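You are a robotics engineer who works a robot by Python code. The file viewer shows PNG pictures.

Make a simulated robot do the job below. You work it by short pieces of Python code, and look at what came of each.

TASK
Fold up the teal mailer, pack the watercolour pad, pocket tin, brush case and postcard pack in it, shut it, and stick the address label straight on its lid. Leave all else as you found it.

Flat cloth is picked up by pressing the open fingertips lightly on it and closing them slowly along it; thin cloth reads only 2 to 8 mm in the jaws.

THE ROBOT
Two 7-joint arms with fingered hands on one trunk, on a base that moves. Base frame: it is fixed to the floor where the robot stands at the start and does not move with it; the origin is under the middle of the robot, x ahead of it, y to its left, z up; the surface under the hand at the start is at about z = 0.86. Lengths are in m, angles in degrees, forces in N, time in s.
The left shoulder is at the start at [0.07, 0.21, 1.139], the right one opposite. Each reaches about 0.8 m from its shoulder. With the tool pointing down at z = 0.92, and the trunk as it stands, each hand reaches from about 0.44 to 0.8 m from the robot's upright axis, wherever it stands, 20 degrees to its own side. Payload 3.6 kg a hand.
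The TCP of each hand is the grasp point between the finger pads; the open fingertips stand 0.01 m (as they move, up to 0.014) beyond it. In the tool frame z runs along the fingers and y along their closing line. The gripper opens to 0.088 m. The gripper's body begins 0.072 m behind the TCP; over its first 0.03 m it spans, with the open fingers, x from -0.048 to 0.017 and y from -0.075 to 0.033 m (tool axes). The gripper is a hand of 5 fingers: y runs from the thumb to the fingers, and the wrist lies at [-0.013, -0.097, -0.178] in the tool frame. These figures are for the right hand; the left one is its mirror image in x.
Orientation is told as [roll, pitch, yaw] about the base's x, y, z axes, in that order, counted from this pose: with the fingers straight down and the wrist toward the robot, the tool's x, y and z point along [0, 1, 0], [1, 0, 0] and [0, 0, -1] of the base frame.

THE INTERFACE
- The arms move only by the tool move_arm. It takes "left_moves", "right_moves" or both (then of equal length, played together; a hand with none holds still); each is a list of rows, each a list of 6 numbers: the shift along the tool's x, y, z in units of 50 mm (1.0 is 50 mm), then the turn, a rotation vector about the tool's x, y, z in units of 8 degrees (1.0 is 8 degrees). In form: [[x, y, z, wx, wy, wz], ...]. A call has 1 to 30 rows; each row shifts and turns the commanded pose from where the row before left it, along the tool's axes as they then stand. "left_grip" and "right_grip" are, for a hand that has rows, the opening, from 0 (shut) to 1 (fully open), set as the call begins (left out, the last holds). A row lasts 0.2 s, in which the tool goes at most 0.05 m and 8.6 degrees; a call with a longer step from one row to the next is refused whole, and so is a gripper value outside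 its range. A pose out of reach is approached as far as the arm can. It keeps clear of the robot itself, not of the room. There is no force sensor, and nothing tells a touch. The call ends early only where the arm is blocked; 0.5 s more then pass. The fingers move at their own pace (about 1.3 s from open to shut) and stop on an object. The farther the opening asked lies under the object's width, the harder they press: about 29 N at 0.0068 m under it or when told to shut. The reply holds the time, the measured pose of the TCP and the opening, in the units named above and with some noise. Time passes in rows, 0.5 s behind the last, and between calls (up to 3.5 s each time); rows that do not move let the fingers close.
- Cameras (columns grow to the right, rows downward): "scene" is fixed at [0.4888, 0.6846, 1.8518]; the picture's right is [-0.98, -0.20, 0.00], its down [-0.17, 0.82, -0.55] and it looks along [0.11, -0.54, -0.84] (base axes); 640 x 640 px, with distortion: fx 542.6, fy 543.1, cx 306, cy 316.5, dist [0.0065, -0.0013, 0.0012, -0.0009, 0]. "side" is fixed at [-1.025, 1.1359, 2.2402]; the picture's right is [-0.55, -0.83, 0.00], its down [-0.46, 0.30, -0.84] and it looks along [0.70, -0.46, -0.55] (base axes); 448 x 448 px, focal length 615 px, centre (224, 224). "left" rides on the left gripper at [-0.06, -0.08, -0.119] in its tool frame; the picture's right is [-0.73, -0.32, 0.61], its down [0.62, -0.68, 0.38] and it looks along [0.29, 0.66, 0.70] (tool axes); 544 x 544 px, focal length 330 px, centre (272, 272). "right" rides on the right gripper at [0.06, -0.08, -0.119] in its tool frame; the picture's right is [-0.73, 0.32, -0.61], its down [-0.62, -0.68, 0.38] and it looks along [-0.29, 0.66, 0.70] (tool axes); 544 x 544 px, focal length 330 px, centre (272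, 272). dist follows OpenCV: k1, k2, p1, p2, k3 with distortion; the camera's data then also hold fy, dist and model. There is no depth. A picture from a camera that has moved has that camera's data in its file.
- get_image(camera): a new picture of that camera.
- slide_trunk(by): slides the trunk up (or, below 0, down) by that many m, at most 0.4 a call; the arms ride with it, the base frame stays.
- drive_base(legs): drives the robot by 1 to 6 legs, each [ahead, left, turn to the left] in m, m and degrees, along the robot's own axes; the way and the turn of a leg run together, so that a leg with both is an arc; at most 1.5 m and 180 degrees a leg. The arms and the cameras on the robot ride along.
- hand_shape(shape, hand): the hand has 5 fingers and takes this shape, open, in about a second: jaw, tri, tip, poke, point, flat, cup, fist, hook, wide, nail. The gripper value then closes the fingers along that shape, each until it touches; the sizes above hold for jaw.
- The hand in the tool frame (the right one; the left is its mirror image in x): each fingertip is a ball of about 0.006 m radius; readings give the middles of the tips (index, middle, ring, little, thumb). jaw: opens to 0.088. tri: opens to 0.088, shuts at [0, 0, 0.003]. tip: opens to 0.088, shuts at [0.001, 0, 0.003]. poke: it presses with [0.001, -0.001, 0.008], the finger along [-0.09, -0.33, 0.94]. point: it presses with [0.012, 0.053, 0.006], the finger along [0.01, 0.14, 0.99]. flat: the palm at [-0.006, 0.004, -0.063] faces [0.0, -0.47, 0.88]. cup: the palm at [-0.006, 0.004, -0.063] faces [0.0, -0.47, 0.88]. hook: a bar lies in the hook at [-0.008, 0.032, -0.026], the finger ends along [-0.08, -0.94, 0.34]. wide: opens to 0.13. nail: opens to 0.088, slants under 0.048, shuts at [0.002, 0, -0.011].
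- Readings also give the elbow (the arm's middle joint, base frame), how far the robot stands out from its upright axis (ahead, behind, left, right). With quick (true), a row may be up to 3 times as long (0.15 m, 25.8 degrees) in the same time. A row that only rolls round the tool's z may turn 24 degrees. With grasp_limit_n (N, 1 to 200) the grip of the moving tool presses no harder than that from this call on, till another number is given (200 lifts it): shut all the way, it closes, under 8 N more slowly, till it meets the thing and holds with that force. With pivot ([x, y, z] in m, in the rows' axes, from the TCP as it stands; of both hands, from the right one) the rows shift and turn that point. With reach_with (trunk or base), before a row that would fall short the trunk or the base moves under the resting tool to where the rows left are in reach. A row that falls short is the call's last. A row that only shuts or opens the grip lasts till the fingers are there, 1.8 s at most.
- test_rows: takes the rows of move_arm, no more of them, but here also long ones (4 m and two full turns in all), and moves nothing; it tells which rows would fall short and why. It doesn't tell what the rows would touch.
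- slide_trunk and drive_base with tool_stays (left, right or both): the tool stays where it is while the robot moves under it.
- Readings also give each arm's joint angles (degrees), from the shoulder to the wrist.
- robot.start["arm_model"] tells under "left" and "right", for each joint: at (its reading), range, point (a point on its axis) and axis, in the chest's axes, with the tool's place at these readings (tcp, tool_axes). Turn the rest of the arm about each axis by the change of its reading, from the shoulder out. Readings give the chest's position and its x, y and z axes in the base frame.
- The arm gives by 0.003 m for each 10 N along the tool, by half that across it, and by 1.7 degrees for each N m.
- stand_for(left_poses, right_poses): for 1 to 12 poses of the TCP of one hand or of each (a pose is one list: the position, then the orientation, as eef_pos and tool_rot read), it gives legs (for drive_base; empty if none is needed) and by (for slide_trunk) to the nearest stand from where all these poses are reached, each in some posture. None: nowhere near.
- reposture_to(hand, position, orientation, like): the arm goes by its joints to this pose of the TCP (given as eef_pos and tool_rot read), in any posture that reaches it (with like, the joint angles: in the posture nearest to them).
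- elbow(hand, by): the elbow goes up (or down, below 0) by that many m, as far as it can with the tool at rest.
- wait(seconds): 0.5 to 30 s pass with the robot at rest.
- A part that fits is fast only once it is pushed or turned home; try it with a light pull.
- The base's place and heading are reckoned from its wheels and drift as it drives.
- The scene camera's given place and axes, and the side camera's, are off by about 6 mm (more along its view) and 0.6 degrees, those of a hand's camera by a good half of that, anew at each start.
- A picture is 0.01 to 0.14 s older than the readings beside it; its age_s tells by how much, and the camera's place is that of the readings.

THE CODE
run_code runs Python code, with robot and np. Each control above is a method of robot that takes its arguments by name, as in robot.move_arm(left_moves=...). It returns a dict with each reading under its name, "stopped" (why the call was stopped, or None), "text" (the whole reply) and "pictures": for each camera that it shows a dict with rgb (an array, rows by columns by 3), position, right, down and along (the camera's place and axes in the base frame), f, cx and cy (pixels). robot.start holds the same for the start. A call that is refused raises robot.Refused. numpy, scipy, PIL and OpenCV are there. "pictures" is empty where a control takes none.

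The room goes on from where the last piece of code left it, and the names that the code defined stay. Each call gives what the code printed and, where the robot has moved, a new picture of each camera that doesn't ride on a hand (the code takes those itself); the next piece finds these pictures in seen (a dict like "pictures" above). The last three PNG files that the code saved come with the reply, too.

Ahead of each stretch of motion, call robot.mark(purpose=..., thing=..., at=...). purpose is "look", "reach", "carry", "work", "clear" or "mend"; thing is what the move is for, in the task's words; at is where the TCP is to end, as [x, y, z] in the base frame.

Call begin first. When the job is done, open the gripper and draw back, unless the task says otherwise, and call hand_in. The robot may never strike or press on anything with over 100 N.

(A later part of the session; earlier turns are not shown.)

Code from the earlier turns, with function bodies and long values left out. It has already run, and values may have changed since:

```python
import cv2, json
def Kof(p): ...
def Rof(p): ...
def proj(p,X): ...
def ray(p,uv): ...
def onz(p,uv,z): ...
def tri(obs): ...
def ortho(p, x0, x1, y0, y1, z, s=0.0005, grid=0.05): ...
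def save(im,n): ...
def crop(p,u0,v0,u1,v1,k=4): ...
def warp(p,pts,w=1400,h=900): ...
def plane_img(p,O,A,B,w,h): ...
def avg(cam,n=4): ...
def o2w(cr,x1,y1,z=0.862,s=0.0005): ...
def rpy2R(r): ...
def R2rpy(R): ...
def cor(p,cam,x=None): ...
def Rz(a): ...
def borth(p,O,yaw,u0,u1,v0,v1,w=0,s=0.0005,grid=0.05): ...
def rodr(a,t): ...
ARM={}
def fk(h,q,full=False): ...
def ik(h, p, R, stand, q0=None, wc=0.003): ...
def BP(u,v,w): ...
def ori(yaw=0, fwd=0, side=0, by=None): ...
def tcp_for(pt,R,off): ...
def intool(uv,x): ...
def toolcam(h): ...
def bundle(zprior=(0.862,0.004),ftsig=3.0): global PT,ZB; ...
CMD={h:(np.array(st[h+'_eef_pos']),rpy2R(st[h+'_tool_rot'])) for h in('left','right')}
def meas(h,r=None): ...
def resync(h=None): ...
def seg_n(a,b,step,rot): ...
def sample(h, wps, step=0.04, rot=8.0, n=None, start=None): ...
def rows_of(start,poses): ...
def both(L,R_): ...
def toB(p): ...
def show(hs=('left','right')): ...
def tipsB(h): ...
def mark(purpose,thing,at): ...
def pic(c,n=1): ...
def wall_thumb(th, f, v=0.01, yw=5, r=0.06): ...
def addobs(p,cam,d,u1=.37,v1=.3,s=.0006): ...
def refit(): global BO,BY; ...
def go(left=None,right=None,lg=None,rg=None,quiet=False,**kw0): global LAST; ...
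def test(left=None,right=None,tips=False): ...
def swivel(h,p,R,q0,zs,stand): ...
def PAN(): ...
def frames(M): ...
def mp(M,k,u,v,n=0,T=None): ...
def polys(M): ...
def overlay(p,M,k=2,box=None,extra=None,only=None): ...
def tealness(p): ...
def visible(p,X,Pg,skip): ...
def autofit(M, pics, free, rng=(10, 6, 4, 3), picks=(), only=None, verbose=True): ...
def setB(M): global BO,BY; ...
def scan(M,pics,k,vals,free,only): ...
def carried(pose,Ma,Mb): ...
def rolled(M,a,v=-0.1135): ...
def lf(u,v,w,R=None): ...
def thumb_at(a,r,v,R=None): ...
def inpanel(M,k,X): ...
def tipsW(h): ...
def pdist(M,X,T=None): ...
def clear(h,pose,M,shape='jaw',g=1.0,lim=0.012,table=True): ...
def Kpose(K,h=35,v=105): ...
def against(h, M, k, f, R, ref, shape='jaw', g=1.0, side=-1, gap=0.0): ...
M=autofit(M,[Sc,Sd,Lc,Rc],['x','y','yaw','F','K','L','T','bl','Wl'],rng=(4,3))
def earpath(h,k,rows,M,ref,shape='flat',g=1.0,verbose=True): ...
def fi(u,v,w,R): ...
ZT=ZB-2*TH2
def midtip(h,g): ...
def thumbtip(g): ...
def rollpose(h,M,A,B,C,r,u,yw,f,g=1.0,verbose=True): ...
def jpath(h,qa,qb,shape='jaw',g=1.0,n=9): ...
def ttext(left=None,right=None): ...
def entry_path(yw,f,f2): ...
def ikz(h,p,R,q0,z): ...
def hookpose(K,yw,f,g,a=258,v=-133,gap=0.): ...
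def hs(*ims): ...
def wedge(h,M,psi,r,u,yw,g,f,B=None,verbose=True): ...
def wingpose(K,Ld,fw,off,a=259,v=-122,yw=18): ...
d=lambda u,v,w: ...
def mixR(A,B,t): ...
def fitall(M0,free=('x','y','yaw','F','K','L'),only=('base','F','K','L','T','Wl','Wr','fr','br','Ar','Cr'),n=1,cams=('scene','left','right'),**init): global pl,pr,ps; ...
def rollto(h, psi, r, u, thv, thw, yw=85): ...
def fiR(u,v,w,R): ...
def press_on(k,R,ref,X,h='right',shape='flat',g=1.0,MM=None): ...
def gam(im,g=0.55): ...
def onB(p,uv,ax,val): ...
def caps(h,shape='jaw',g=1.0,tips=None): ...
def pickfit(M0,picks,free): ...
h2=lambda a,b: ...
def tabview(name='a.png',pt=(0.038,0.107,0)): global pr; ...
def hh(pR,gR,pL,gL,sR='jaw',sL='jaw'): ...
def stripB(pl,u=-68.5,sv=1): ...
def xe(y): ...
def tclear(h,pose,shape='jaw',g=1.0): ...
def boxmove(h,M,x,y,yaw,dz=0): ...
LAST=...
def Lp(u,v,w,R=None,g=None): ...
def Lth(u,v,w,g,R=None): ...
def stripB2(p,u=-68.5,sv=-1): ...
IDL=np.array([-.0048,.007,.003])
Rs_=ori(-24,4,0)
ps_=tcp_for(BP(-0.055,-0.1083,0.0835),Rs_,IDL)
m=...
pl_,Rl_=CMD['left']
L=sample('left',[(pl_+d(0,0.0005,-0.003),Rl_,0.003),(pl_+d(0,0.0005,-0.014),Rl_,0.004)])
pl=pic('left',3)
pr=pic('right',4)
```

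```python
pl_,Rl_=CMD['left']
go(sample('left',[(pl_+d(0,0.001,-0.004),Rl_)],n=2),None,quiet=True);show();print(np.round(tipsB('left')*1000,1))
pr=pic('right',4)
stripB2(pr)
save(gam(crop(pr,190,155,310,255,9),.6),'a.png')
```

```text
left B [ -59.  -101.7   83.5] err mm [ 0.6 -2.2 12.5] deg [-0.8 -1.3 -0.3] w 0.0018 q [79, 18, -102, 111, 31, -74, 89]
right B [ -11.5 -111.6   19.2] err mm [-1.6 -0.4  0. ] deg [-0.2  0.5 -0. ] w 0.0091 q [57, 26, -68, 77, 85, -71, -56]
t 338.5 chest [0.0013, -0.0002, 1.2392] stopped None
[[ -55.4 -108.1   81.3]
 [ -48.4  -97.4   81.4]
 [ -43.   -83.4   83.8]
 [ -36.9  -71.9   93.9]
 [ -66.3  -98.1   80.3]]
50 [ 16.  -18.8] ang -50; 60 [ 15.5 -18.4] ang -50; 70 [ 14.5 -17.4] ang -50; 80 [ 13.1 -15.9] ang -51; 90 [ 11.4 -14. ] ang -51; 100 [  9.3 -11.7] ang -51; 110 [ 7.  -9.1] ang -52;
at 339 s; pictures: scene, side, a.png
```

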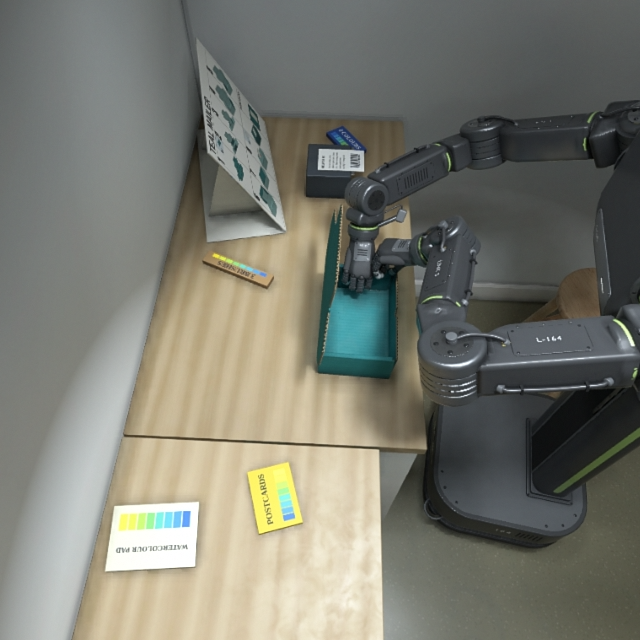

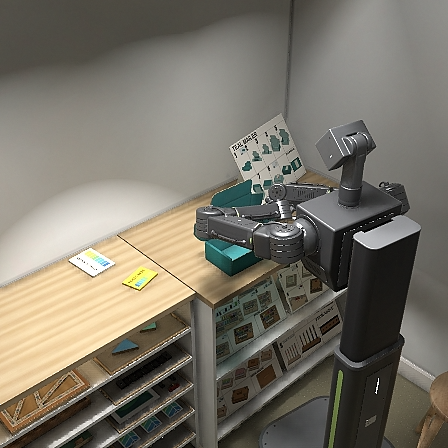

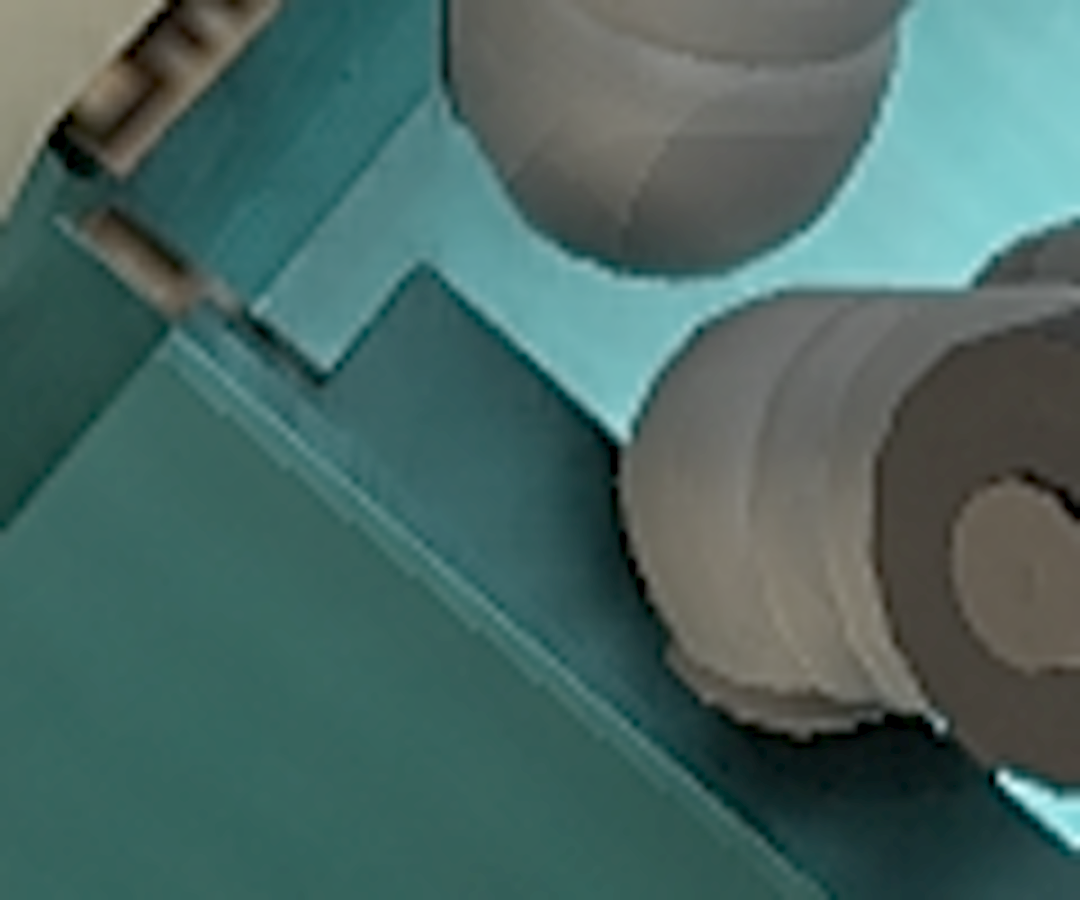

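```python
M.update(m);M.update(Br=89,Cr=91,Ar=90);setB(M)
ps=pic('scene',8);pd=pic('side',8)
save(crop(ps,90,440,320,590,4),'a.png');save(crop(ps,190,110,390,300,5),'b.png');save(crop(pd,55,235,175,305,8),'c.png')
pp,RR,pts,axs=fk('left',np.array(LAST['left_joint angles']),True)
print(np.round(pts,3));print(np.linalg.norm(pts[3]-pts[1]),np.linalg.norm(pts[5]-pts[3]),np.linalg.norm(pp-pts[5]))
print(robot.start['chest position'],robot.start['left_eef_pos'],robot.start['left_tool_rot'],robot.start['left_joint angles'])
print(ARM['left']['lo'],ARM['left']['hi'])
```

```text
[[ 0.067  0.142  0.   ]
 [ 0.067  0.21   0.   ]
 [ 0.153  0.239 -0.016]
 [ 0.361  0.278 -0.061]
 [ 0.38   0.186 -0.086]
 [ 0.361 -0.008 -0.123]
 [ 0.397 -0.02  -0.164]]
0.30814584549132396 0.292732567774369 0.2028634618063956
[0.0015, -0.0007, 1.1388] [0.4911, 0.2223, 1.1493] [0.1, 0.1, 0.0] [130.4, 58.4, -102.0, 114.5, 87.8, -80.9, 56.1]
[ -66.  -23. -147.    2. -164.  -81. -172.] [170. 147. 147. 144. 164.  81. 172.]
at 339 s; pictures: a.png, b.png, c.png
```

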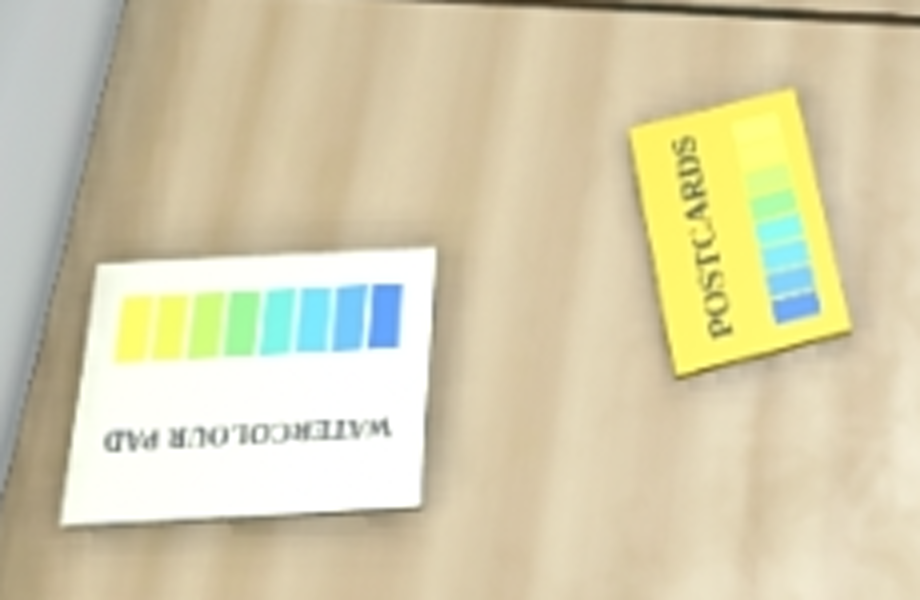

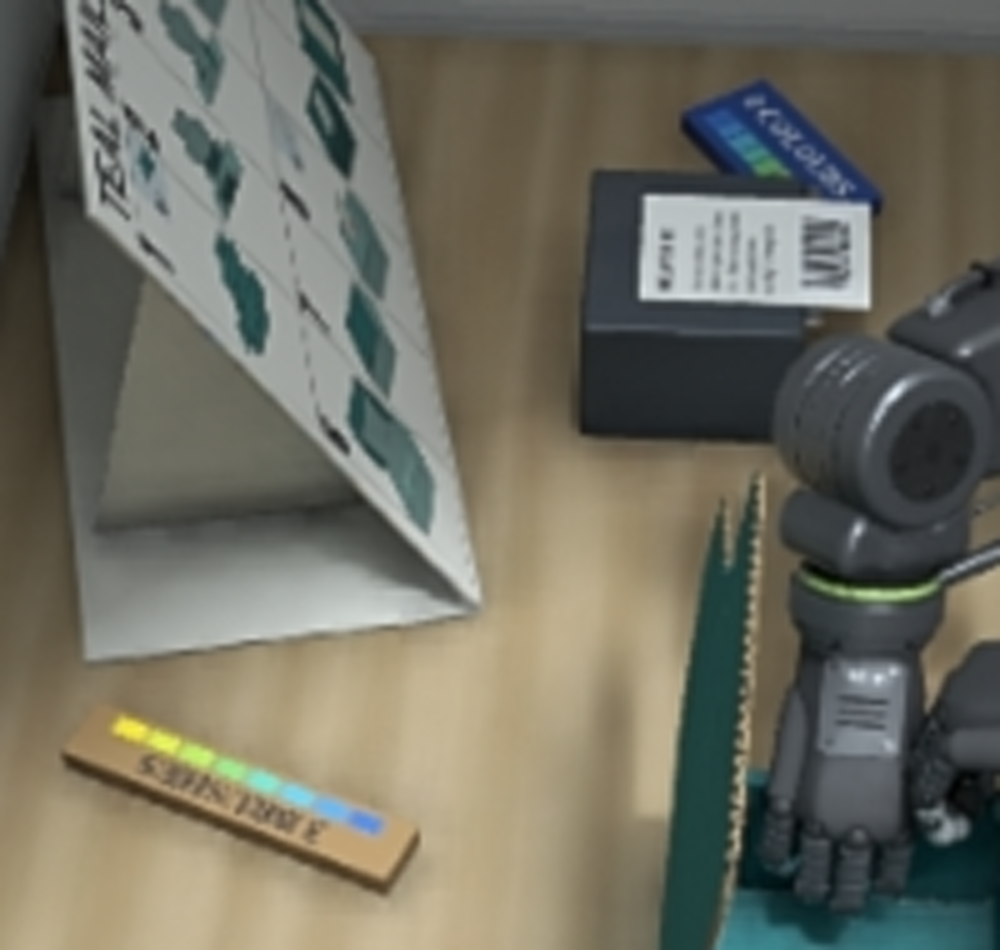

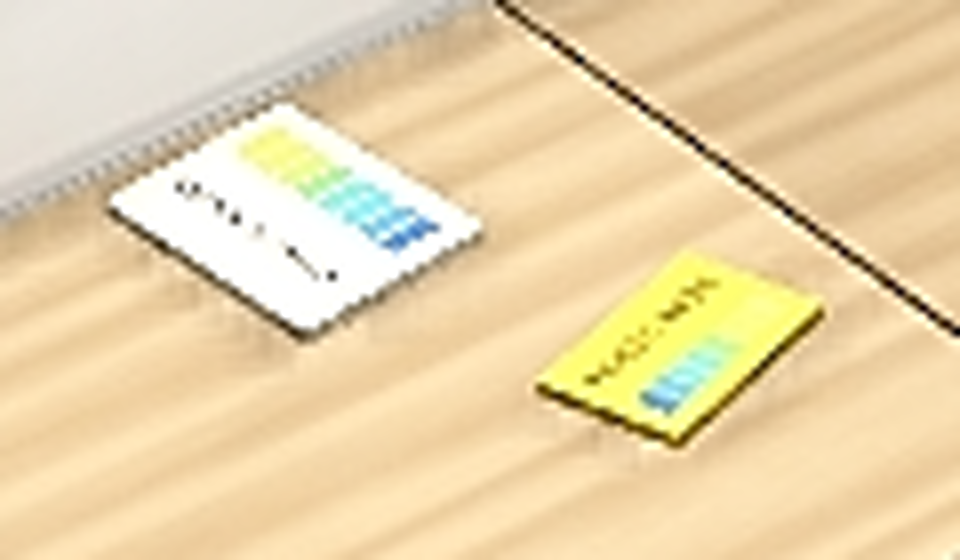

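```python
A4=lambda x,y:np.array([90+(x+.5)/4-.5,440+(y+.5)/4-.5]);B5=lambda x,y:np.array([190+(x+.5)/5-.5,110+(y+.5)/5-.5]);C8=lambda x,y:np.array([55+(x+.5)/8-.5,235+(y+.5)/8-.5])
def rect(Q):
    Q=np.array(Q);c=Q.mean(0);e1=(Q[1]-Q[0]+Q[2]-Q[3])/2;e2=(Q[3]-Q[0]+Q[2]-Q[1])/2
    print('c',np.round(c,4),'e1 %.4f @%.1f'%(np.linalg.norm(e1),np.degrees(np.arctan2(e1[1],e1[0]))),'e2 %.4f @%.1f'%(np.linalg.norm(e2),np.degrees(np.arctan2(e2[1],e2[0]))));return c
padS=[A4(437,246),A4(97,264),A4(61,525),A4(421,507)];padD=[C8(487,229),C8(284,101),C8(104,203),C8(306,334)]
for a,b in zip(padS,padD): print(tri([(ps,a),(pd,b)]))
PAD=[onz(ps,a,ZT+.010) for a in padS];print(np.round(PAD,4));rect(PAD)
pcS=[A4(795,88),A4(628,128),A4(676,375),A4(851,328)];pcD=[C8(826,303),C8(686,249),C8(534,381),C8(678,436)]
for a,b in zip(pcS,pcD): print(tri([(ps,a),(pd,b)]))
PC=[onz(ps,a,ZT+.013) for a in pcS];print(np.round(PC,4));rect(PC)
BR=[onz(ps,a,ZT+.014) for a in [B5(419,826),B5(99,703),B5(62,751),B5(385,880)]];print(np.round(BR,4));rect(BR)
TN=[onz(ps,a,ZT+.016) for a in [B5(762,79),B5(682,117),B5(880,195)]];print(np.round(TN,4),np.linalg.norm(TN[1]-TN[0]),np.linalg.norm(TN[2]-TN[0]))
print('wall',onz(ps,A4(127,0),ZT),onz(ps,A4(0,497),ZT))
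```

```text
(array([0.72779015, 0.46992943, 0.87084316]), [array([ 0.2, -0.3]), array([-0.1,  0. ])])
(array([0.86814779, 0.50918238, 0.87691784]), [array([ 0.2, -0.2]), array([-0.1,  0. ])])
(array([0.84206994, 0.60966976, 0.87470475]), [array([-0.2,  0.2]), array([ 0.1, -0. ])])
(array([0.70075968, 0.57165522, 0.87200217]), [array([ 0.2, -0.4]), array([-0.2,  0. ])])
[[0.7277 0.4707 0.8719]
 [0.8702 0.5087 0.8719]
 [0.843  0.6091 0.8719]
 [0.701  0.5723 0.8719]]
c [0.7854 0.5402 0.8719] e1 0.1471 @14.7 e2 0.1045 @105.0
(array([0.58973177, 0.36770322, 0.87085425]), [array([ 0.3, -0.6]), array([-0.3,  0.1])])
(array([0.65929441, 0.40235344, 0.87295043]), [array([ 0.2, -0.5]), array([-0.2,  0.1])])
(array([0.61129099, 0.50106562, 0.87262941]), [array([-0.1,  0.1]), array([ 0.1, -0. ])])
(array([0.54239731, 0.46592172, 0.87137712]), [array([ 0.1, -0.3]), array([-0.1,  0. ])])
[[0.5896 0.3702 0.8749]
 [0.6591 0.4038 0.8749]
 [0.611  0.5013 0.8749]
 [0.5423 0.4671 0.8749]]
c [0.6005 0.4356 0.8749] e1 0.0770 @26.1 e2 0.1083 @116.1
[[ 0.7195 -0.0406  0.8759]
 [ 0.8825 -0.0792  0.8759]
 [ 0.8904 -0.048   0.8759]
 [ 0.727  -0.008   0.8759]]
c [ 0.8049 -0.0439  0.8759] e1 0.1679 @-13.5 e2 0.0328 @76.4
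[[ 0.6582 -0.5903  0.8779]
 [ 0.6957 -0.5486  0.8779]
 [ 0.5793 -0.5081  0.8779]] 0.05610008998490671 0.1139405776454251
wall [0.90862096 0.39061526 0.86188133] [0.8756551  0.60361096 0.86188133]
at 339 s; pictures: none, as the robot has not moved
```

```python
Mt=dict(M);Mt.update(x=0.513,y=0.103)
Rt=boxmove('right',M,Mt['x'],Mt['y'],Mt['yaw'],0.0)
pl_,Rl_=CMD['left'];up=(pl_+d(-0.001,0.003,0.028),Rl_,0.015)
setB(Mt)
Rq=ori(-90,0);FM=np.array([.002,.0067,.003])
pq=tcp_for(BP(-0.014,0.1083,0.0828),Rq,FM)
L1=sample('left',[up]);L2=sample('left',[(BP(-0.045,0.03,0.108),ori(-55,3)),(pq+d(-0.002,-0.002,0.010),Rq)],start=L1[-1])
Rr=[CMD['right']]*(len(L1)+1)+sample('right',[Rt],n=5)
L=L1+L2;print(len(L1),len(L2))
for a,b in zip(both(L,Rr)[1],L): print(np.round(toB(b[0])*1000),hh(a,.09,b,.03),'|',clear('left',b,Mt,'jaw',.03,lim=.015),'|',clear('left',b,M,'jaw',.03,lim=.015))
ok=test(L+[(pq+d(0,0,-0.018),Rq)],Rr);print(ok)
if ok:
    mark('work','teal mailer side wall',pq)
    go(L,Rr,quiet=True);show();print(np.round(tipsB('left')*1000,1))
    pl=pic('left',3);pr=pic('right',3);ps=pic('scene',2)
    m=autofit(Mt,[ps,pl,pr],['x','y','yaw'],rng=(8,5,3),only=['base','F','K','L','T','Wl','Wr','Ar','Al'])
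    save(overlay(pl,m,2,extra=tipsW('left')),'b.png');save(overlay(pr,m,2,extra=tipsW('left')),'c.png')
```

```text
2 9
[ -64. -149.   85.] palm-middleP 2 | Ar:ring 13, Br:ring 13 | F:thumb 4, fr:index 5, Ar:index 3, Br:index 1, Cr:index 1
[ -64. -147.   99.] palm-indexP 9 |  | Br:index 15, Cr:index 15
[ -60. -108.  101.] palm-index 24 |  | 
[-56. -69. 103.] palm-index 42 |  | 
[-51. -30. 105.] palm-indexP 65 |  | 
[-47.   9. 107.] palm-indexP 89 |  | 
[-42.  39. 107.] palm-indexP 105 |  | 
[-36.  57. 104.] palm-indexP 111 |  | 
[-30.  76. 101.] palm-indexP 126 |  | 
[-24.  94.  99.] palm-indexP 143 | Bl:thumb 13, Cl:thumb 13 | 
[-18. 113.  96.] palm-middleP 160 | Al:thumb 12, Bl:middle 10, Cl:middle 10 | 
True
left B [-17.3 114.3  96. ] err mm [0.7 1.3 0.2] deg [-0.   0.2 -0.3] w 0.0012 q [92, 59, -112, 98, 123, -48, -64]
right B [ -11.1 -112.3   18.9] err mm [-0.  -0.4 -0.3] deg [-0.2  0.1  0.1] w 0.008 q [58, 20, -70, 76, 82, -69, -51]
t 341.3 chest [0.0042, 0.0005, 1.2393] stopped None
[[-21.7 107.5  91.4]
 [ -8.1 107.2  92.2]
 [  5.8 107.1  95.7]
 [ 18.8 105.2 105.7]
 [-17.  122.6  93.6]]
{'x': np.float64(0.5199), 'y': np.float64(0.1035), 'yaw': np.float64(3.4)} n {'base': 57, 'F': 90, 'K': 24, 'L': 53, 'T': 27, 'Wl': 17, 'Al': 68, 'Wr': 33, 'Ar': 40} med 0.69
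at 341 s; pictures: scene, side, b.png, c.png
```

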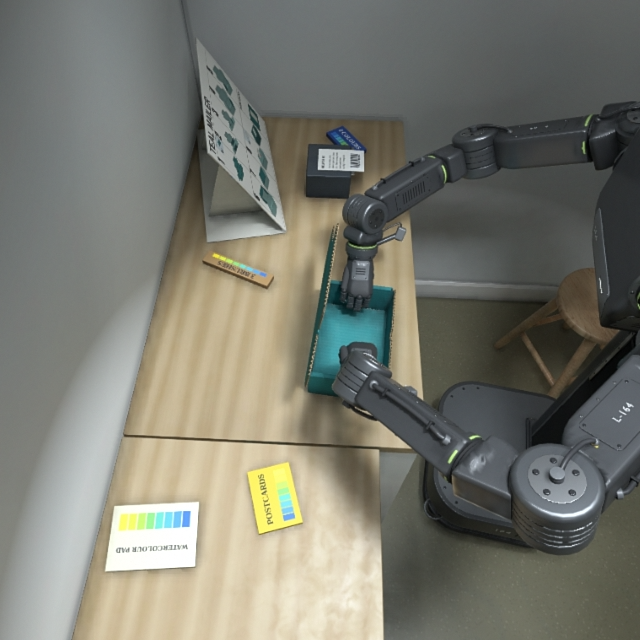

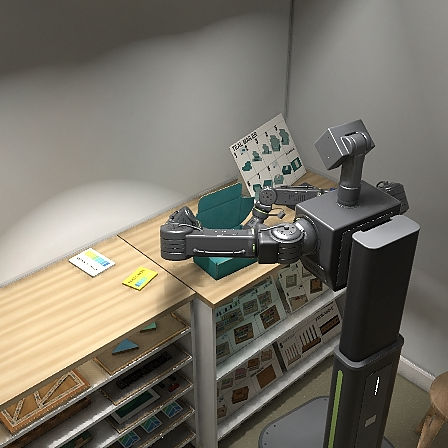

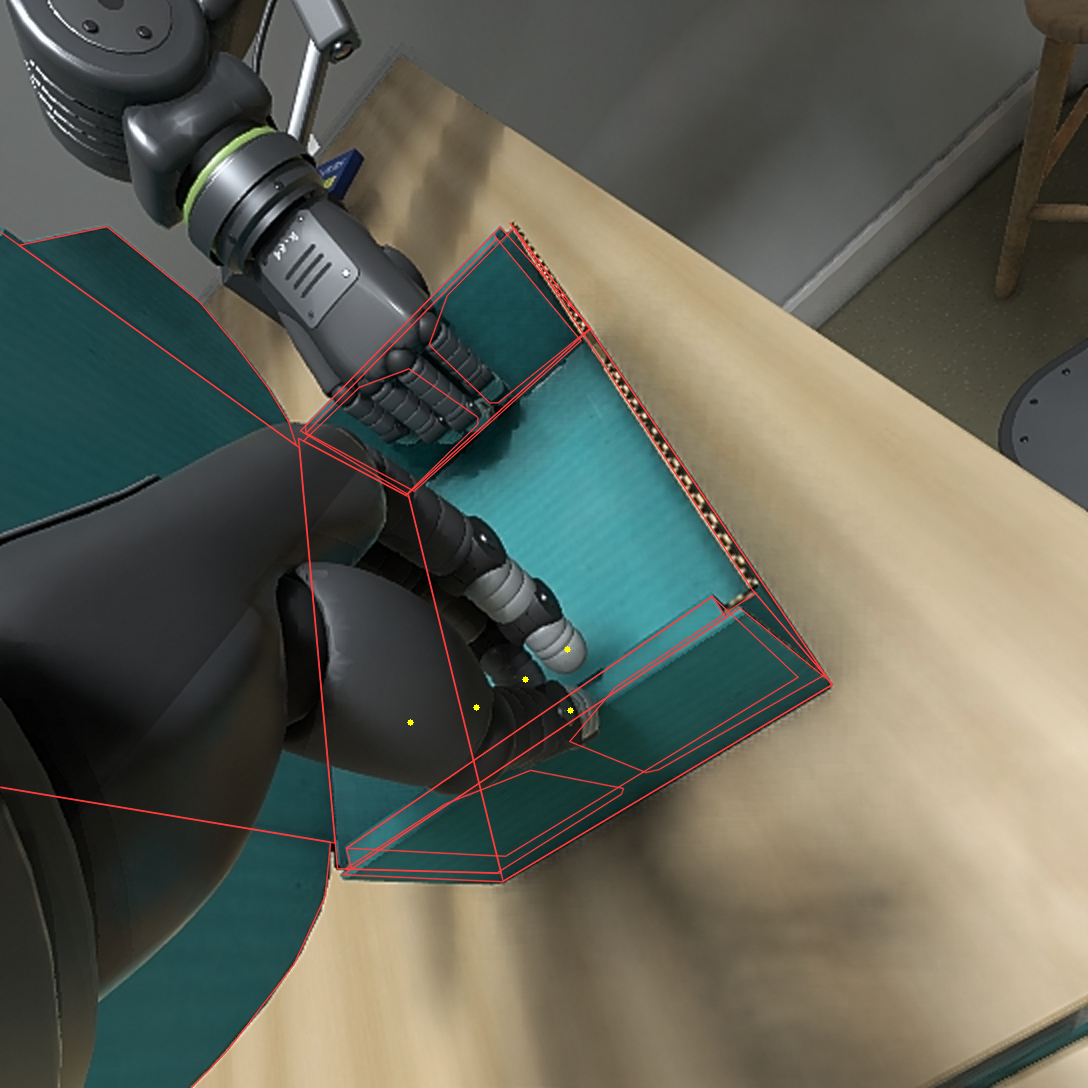

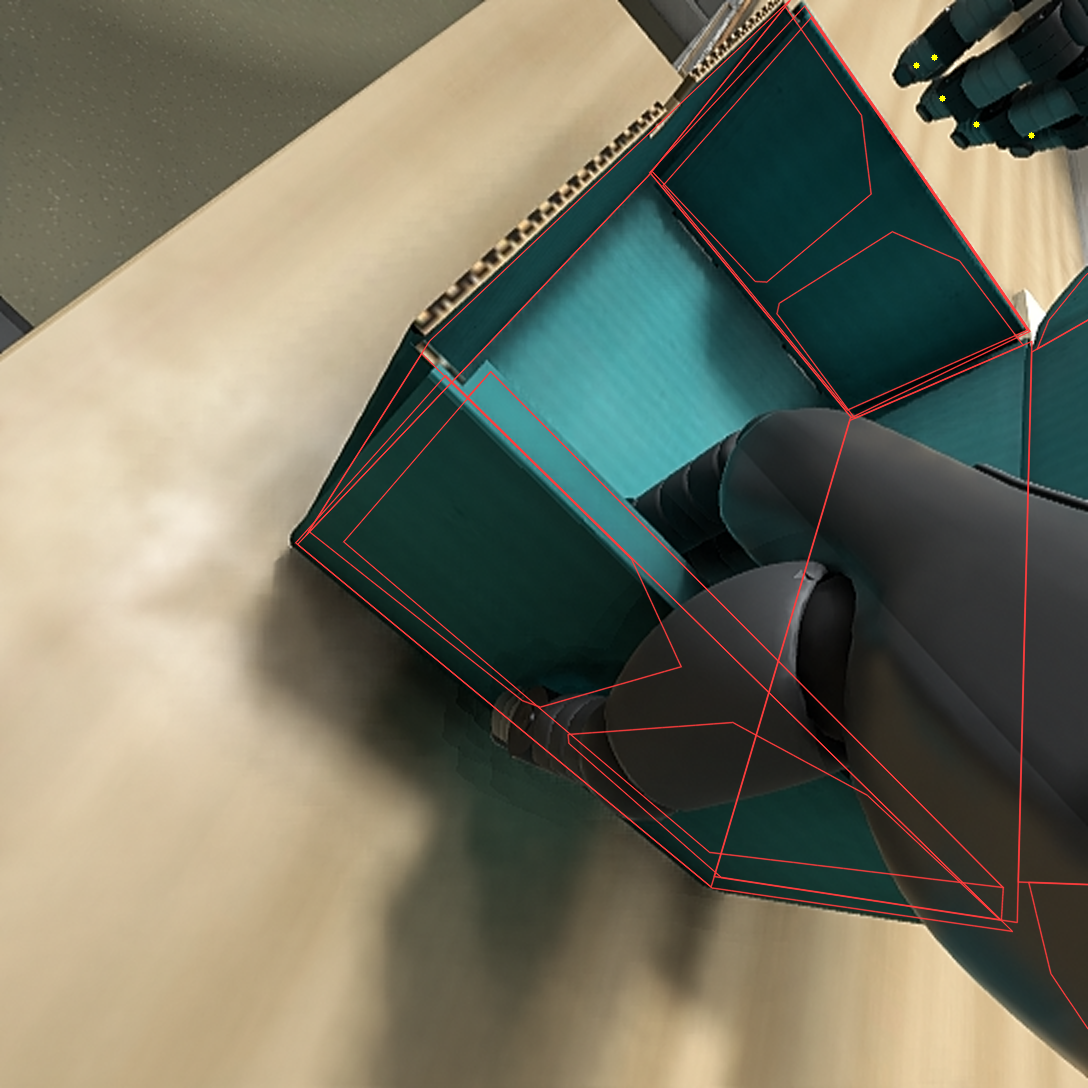

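```python
M.update(m);setB(M)
Rq=ori(-90,0);pq=tcp_for(BP(-0.016,0.1083,0.0828),Rq,FM)
pa,Ra=CMD['right']
L=sample('left',[(pq+d(0,0,0.003),Rq)],n=3);Rr=sample('right',[(pa+d(0,0,0.004),Ra)],n=3)
go(L,Rr,rg=0.4,quiet=True);show();print(np.round(tipsB('left')*1000,1))
pl=pic('left',4);pr=pic('right',4);ps=pic('scene',2)
m=autofit(M,[ps,pl,pr],['x','y','yaw'],rng=(5,3),only=['base','F','K','L','T','Wl','Wr','Ar','Al'])
save(gam(overlay(pl,m,6,(240,280,400,400),extra=tipsW('left')),.7),'b.png');save(gam(crop(pl,230,160,310,230,12),.6),'a.png');save(gam(crop(pr,190,155,310,255,9),.6),'c.png');stripB2(pr);stripB2(pl,sv=1)
```

```text
left B [-17.8 116.2  87.9] err mm [ 0.2  1.2 -0.9] deg [-0.   0.1 -0.1] w 0.0012 q [90, 57, -110, 93, 126, -51, -70]
right B [ -13.  -112.2   23.9] err mm [-1.1  0.3  0.7] deg [-0.2  0.1  0.1] w 0.0309 q [58, 20, -70, 76, 82, -70, -50]
t 342.5 chest [0.0044, 0.0005, 1.2393] stopped None
[[-22.1 109.4  83.3]
 [ -8.5 109.2  84.1]
 [  5.4 109.1  87.7]
 [ 18.4 107.3  97.7]
 [-17.5 124.5  85.5]]
{'x': np.float64(0.5206), 'y': np.float64(0.1028), 'yaw': np.float64(3.5)} n {'base': 50, 'F': 106, 'K': 24, 'L': 54, 'T': 28, 'Wl': 18, 'Al': 63, 'Wr': 30, 'Ar': 42} med 0.69
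50 [ 15.9 -16.8] ang -47; 60 [ 15.4 -16.4] ang -47; 70 [ 14.5 -15.5] ang -47; 80 [ 13.2 -14.1] ang -47; 90 [ 11.5 -12.4] ang -47; 100 [  9.4 -10.3] ang -47; 110 [ 7.2 -7.9] ang -48; 
50 [ -9.  -10.5] ang -131; 60 [ -8.9 -10.6] ang -130; 70 [ -8.6 -10.4] ang -129; 80 [ -8. -10.] ang -129; 90 [-7.1 -9.2] ang -128; 100 [-6.1 -8.1] ang -127; 110 [-4.9 -6.9] ang -125;
at 343 s; pictures: scene, side, b.png, a.png, c.png
```

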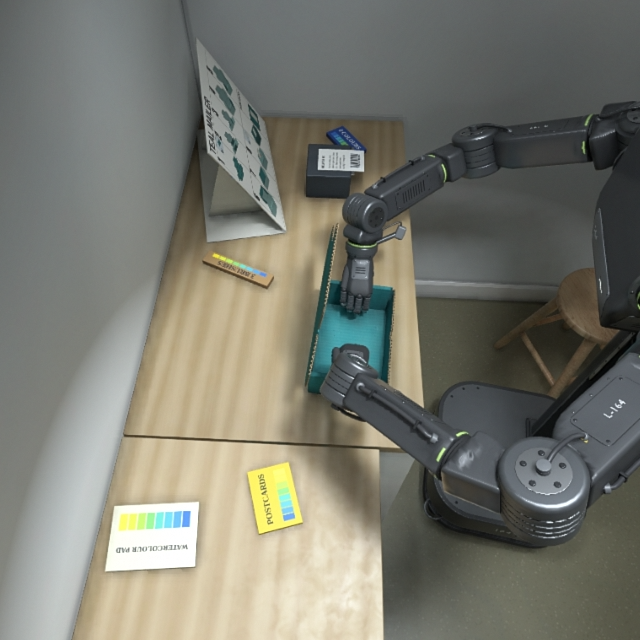

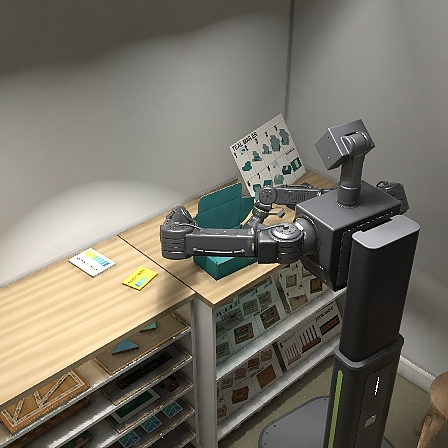

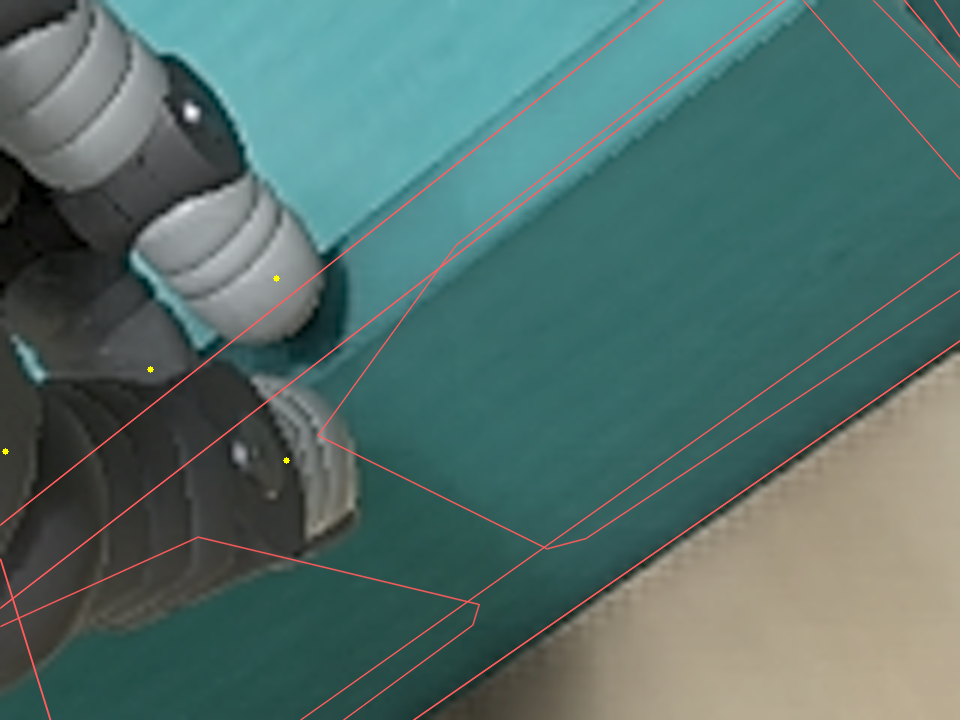

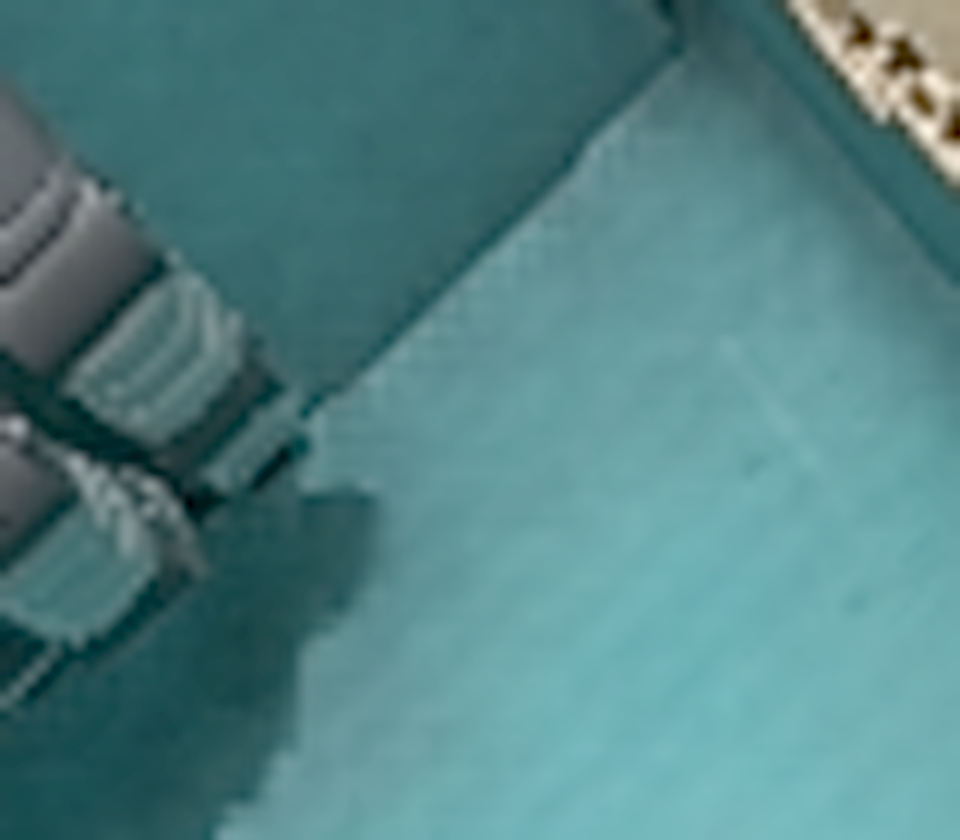

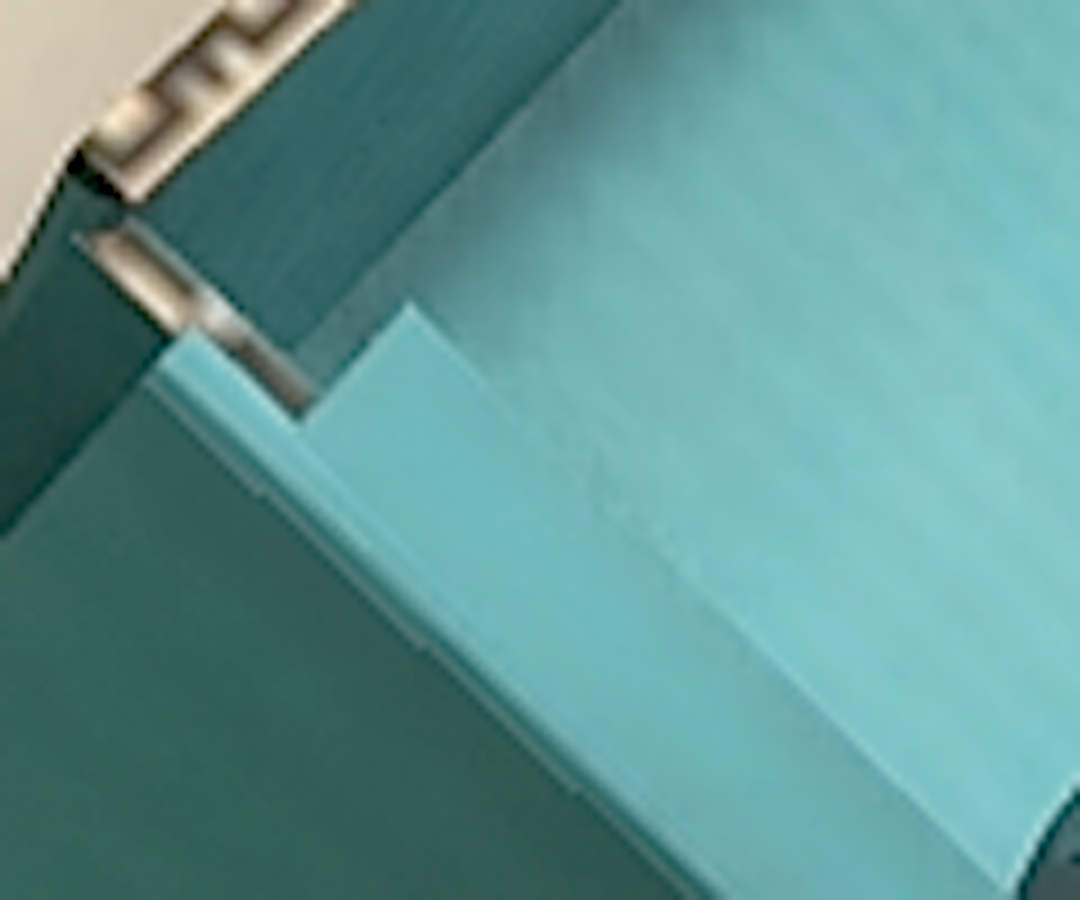

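```python
M.update(m);setB(M)
pl_,Rl_=CMD['left']
L=sample('left',[(pl_+d(0,-0.0018,-0.001),Rl_,0.003),(pl_+d(0,-0.0018,-0.0145),Rl_,0.004)])
go(L,None,quiet=True);show();print(np.round(tipsB('left')*1000,1))
pl=pic('left',3);pr=pic('right',6)
save(gam(crop(pr,320,90,430,210,8),.5),'c.png');save(gam(crop(pl,240,270,400,400,6),.7),'b.png');stripB2(pl,sv=1)
```

```text
left B [-17.8 110.7  85.2] err mm [ 0.5 -3.3 10.9] deg [-0.2 -0.2  0. ] w 0.0017 q [89, 56, -109, 92, 126, -50, -70]
right B [ -15.1 -113.1   22.7] err mm [-2.2 -1.4 -0.5] deg [-0.2 -0.1  0.2] w 0.0344 q [58, 20, -70, 76, 82, -70, -51]
t 344.1 chest [0.0, -0.0015, 1.2393] stopped None
[[-22.7 107.3  82.8]
 [ -9.2 105.8  83.3]
 [  5.4 103.6  85.1]
 [ 18.3 101.8  95.2]
 [-17.5 119.   82.8]]
50 [ -9.5 -10.9] ang -131; 60 [ -9.4 -11.1] ang -130; 70 [ -9.  -10.9] ang -130; 80 [ -8.4 -10.4] ang -129; 90 [-7.5 -9.6] ang -128; 100 [-6.4 -8.5] ang -127; 110 [-5.1 -7.1] ang -126;
at 344 s; pictures: scene, side, c.png, b.png
```

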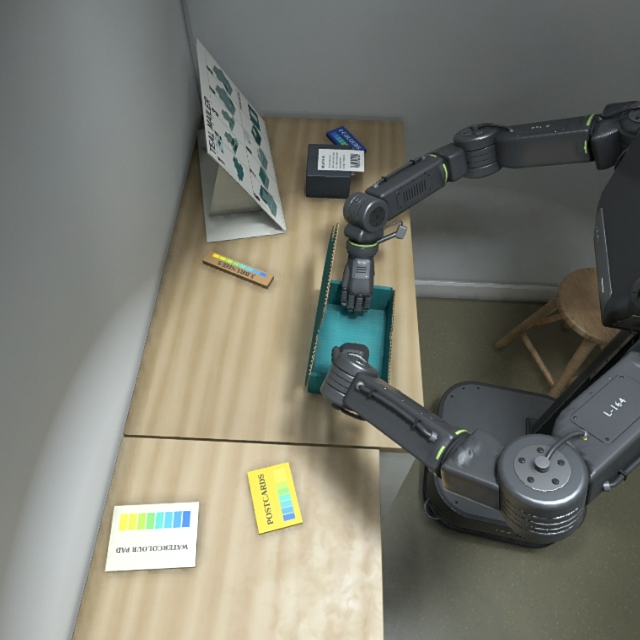

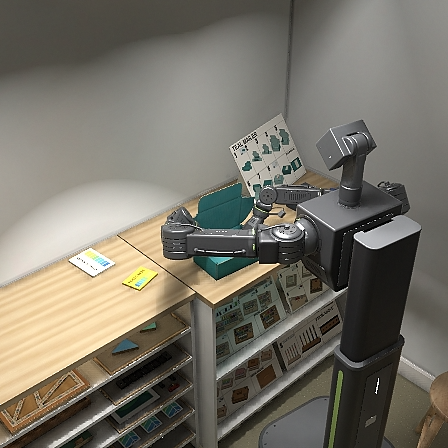

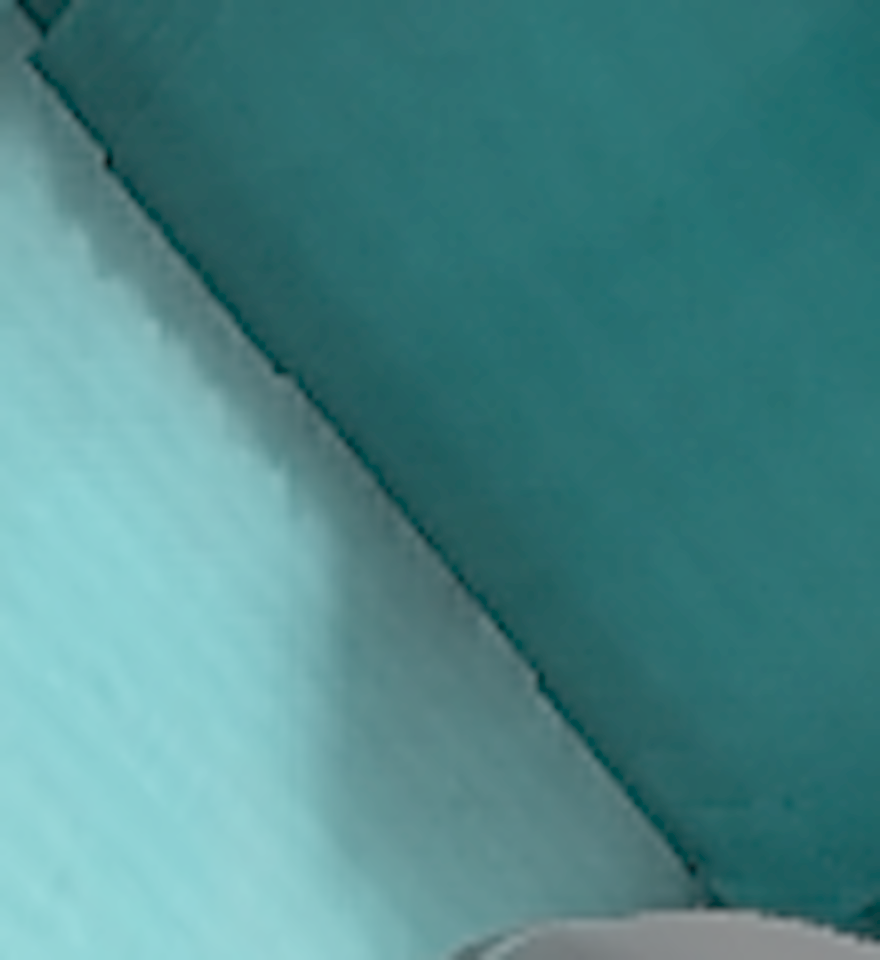

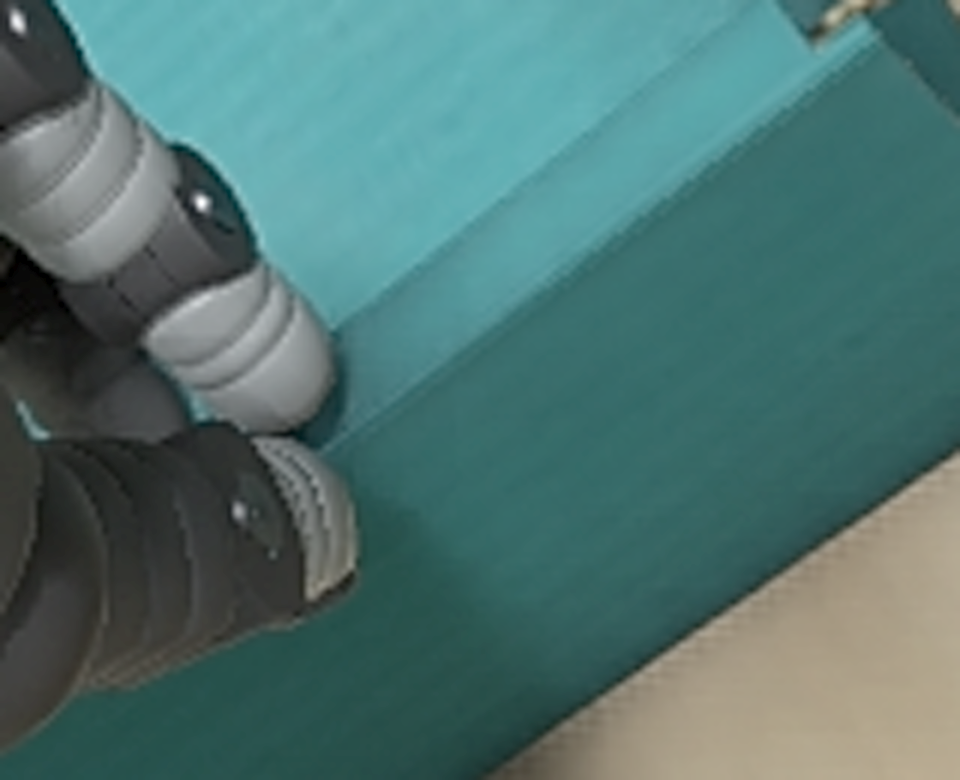

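```python
M.update(Bl=89,Cl=91)
ps=pic('scene',4);pd=pic('side',4)
def wline(im,p,X,k,o,col=(255,60,60)):
    uv=(proj(p,np.array(X))-o+.5)*k-.5;cv2.polylines(im,[np.int32(uv*8)],False,col,1,cv2.LINE_AA,3)
def foot(x,y,hd,z,a=.26,b=.25,r=.09):
    P_=[]
    for sx,sy,a0 in [(1,1,0),(-1,1,90),(-1,-1,180),(1,-1,270)]:
        for t in np.radians(np.linspace(a0,a0+90,7)): P_.append([sx*(a-r)+r*np.cos(t),sy*(b-r)+r*np.sin(t),0])
    P_.append(P_[0]);return np.array(P_)@Rz(hd).T+[x,y,z]
im=np.ascontiguousarray(gam(crop(ps,360,360,640,640,3),.7));o=np.array([360,360])
for z,c in((0.0,(60,255,60)),(0.2,(255,60,60))): wline(im,ps,foot(0,0,0,z),3,o,c)
save(im,'a.png')
im=np.ascontiguousarray(gam(crop(pd,0,248,448,448,2),.7));o=np.array([0,248])
for z,c in((0.0,(60,255,60)),(0.2,(255,60,60))): wline(im,pd,foot(0,0,0,z),2,o,c)
wline(im,pd,[[.345,.295,.86],[.345,.295,0]],2,o,(255,255,0));wline(im,pd,[[.424,.315,.86],[.424,.315,0],[.35,.8,0]],2,o,(255,255,0))
save(im,'b.png')
print(onz(ps,np.array([[380,450.],[383,639],[427,452],[403,120]]),ZT))
```

```text
[[ 0.4278103   0.30840963  0.86188133]
 [ 0.38238055  0.60909578  0.86188133]
 [ 0.34116523  0.2936784   0.86188133]
 [ 0.49418352 -0.67279772  0.86188133]]
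at 344 s; pictures: a.png, b.png
```

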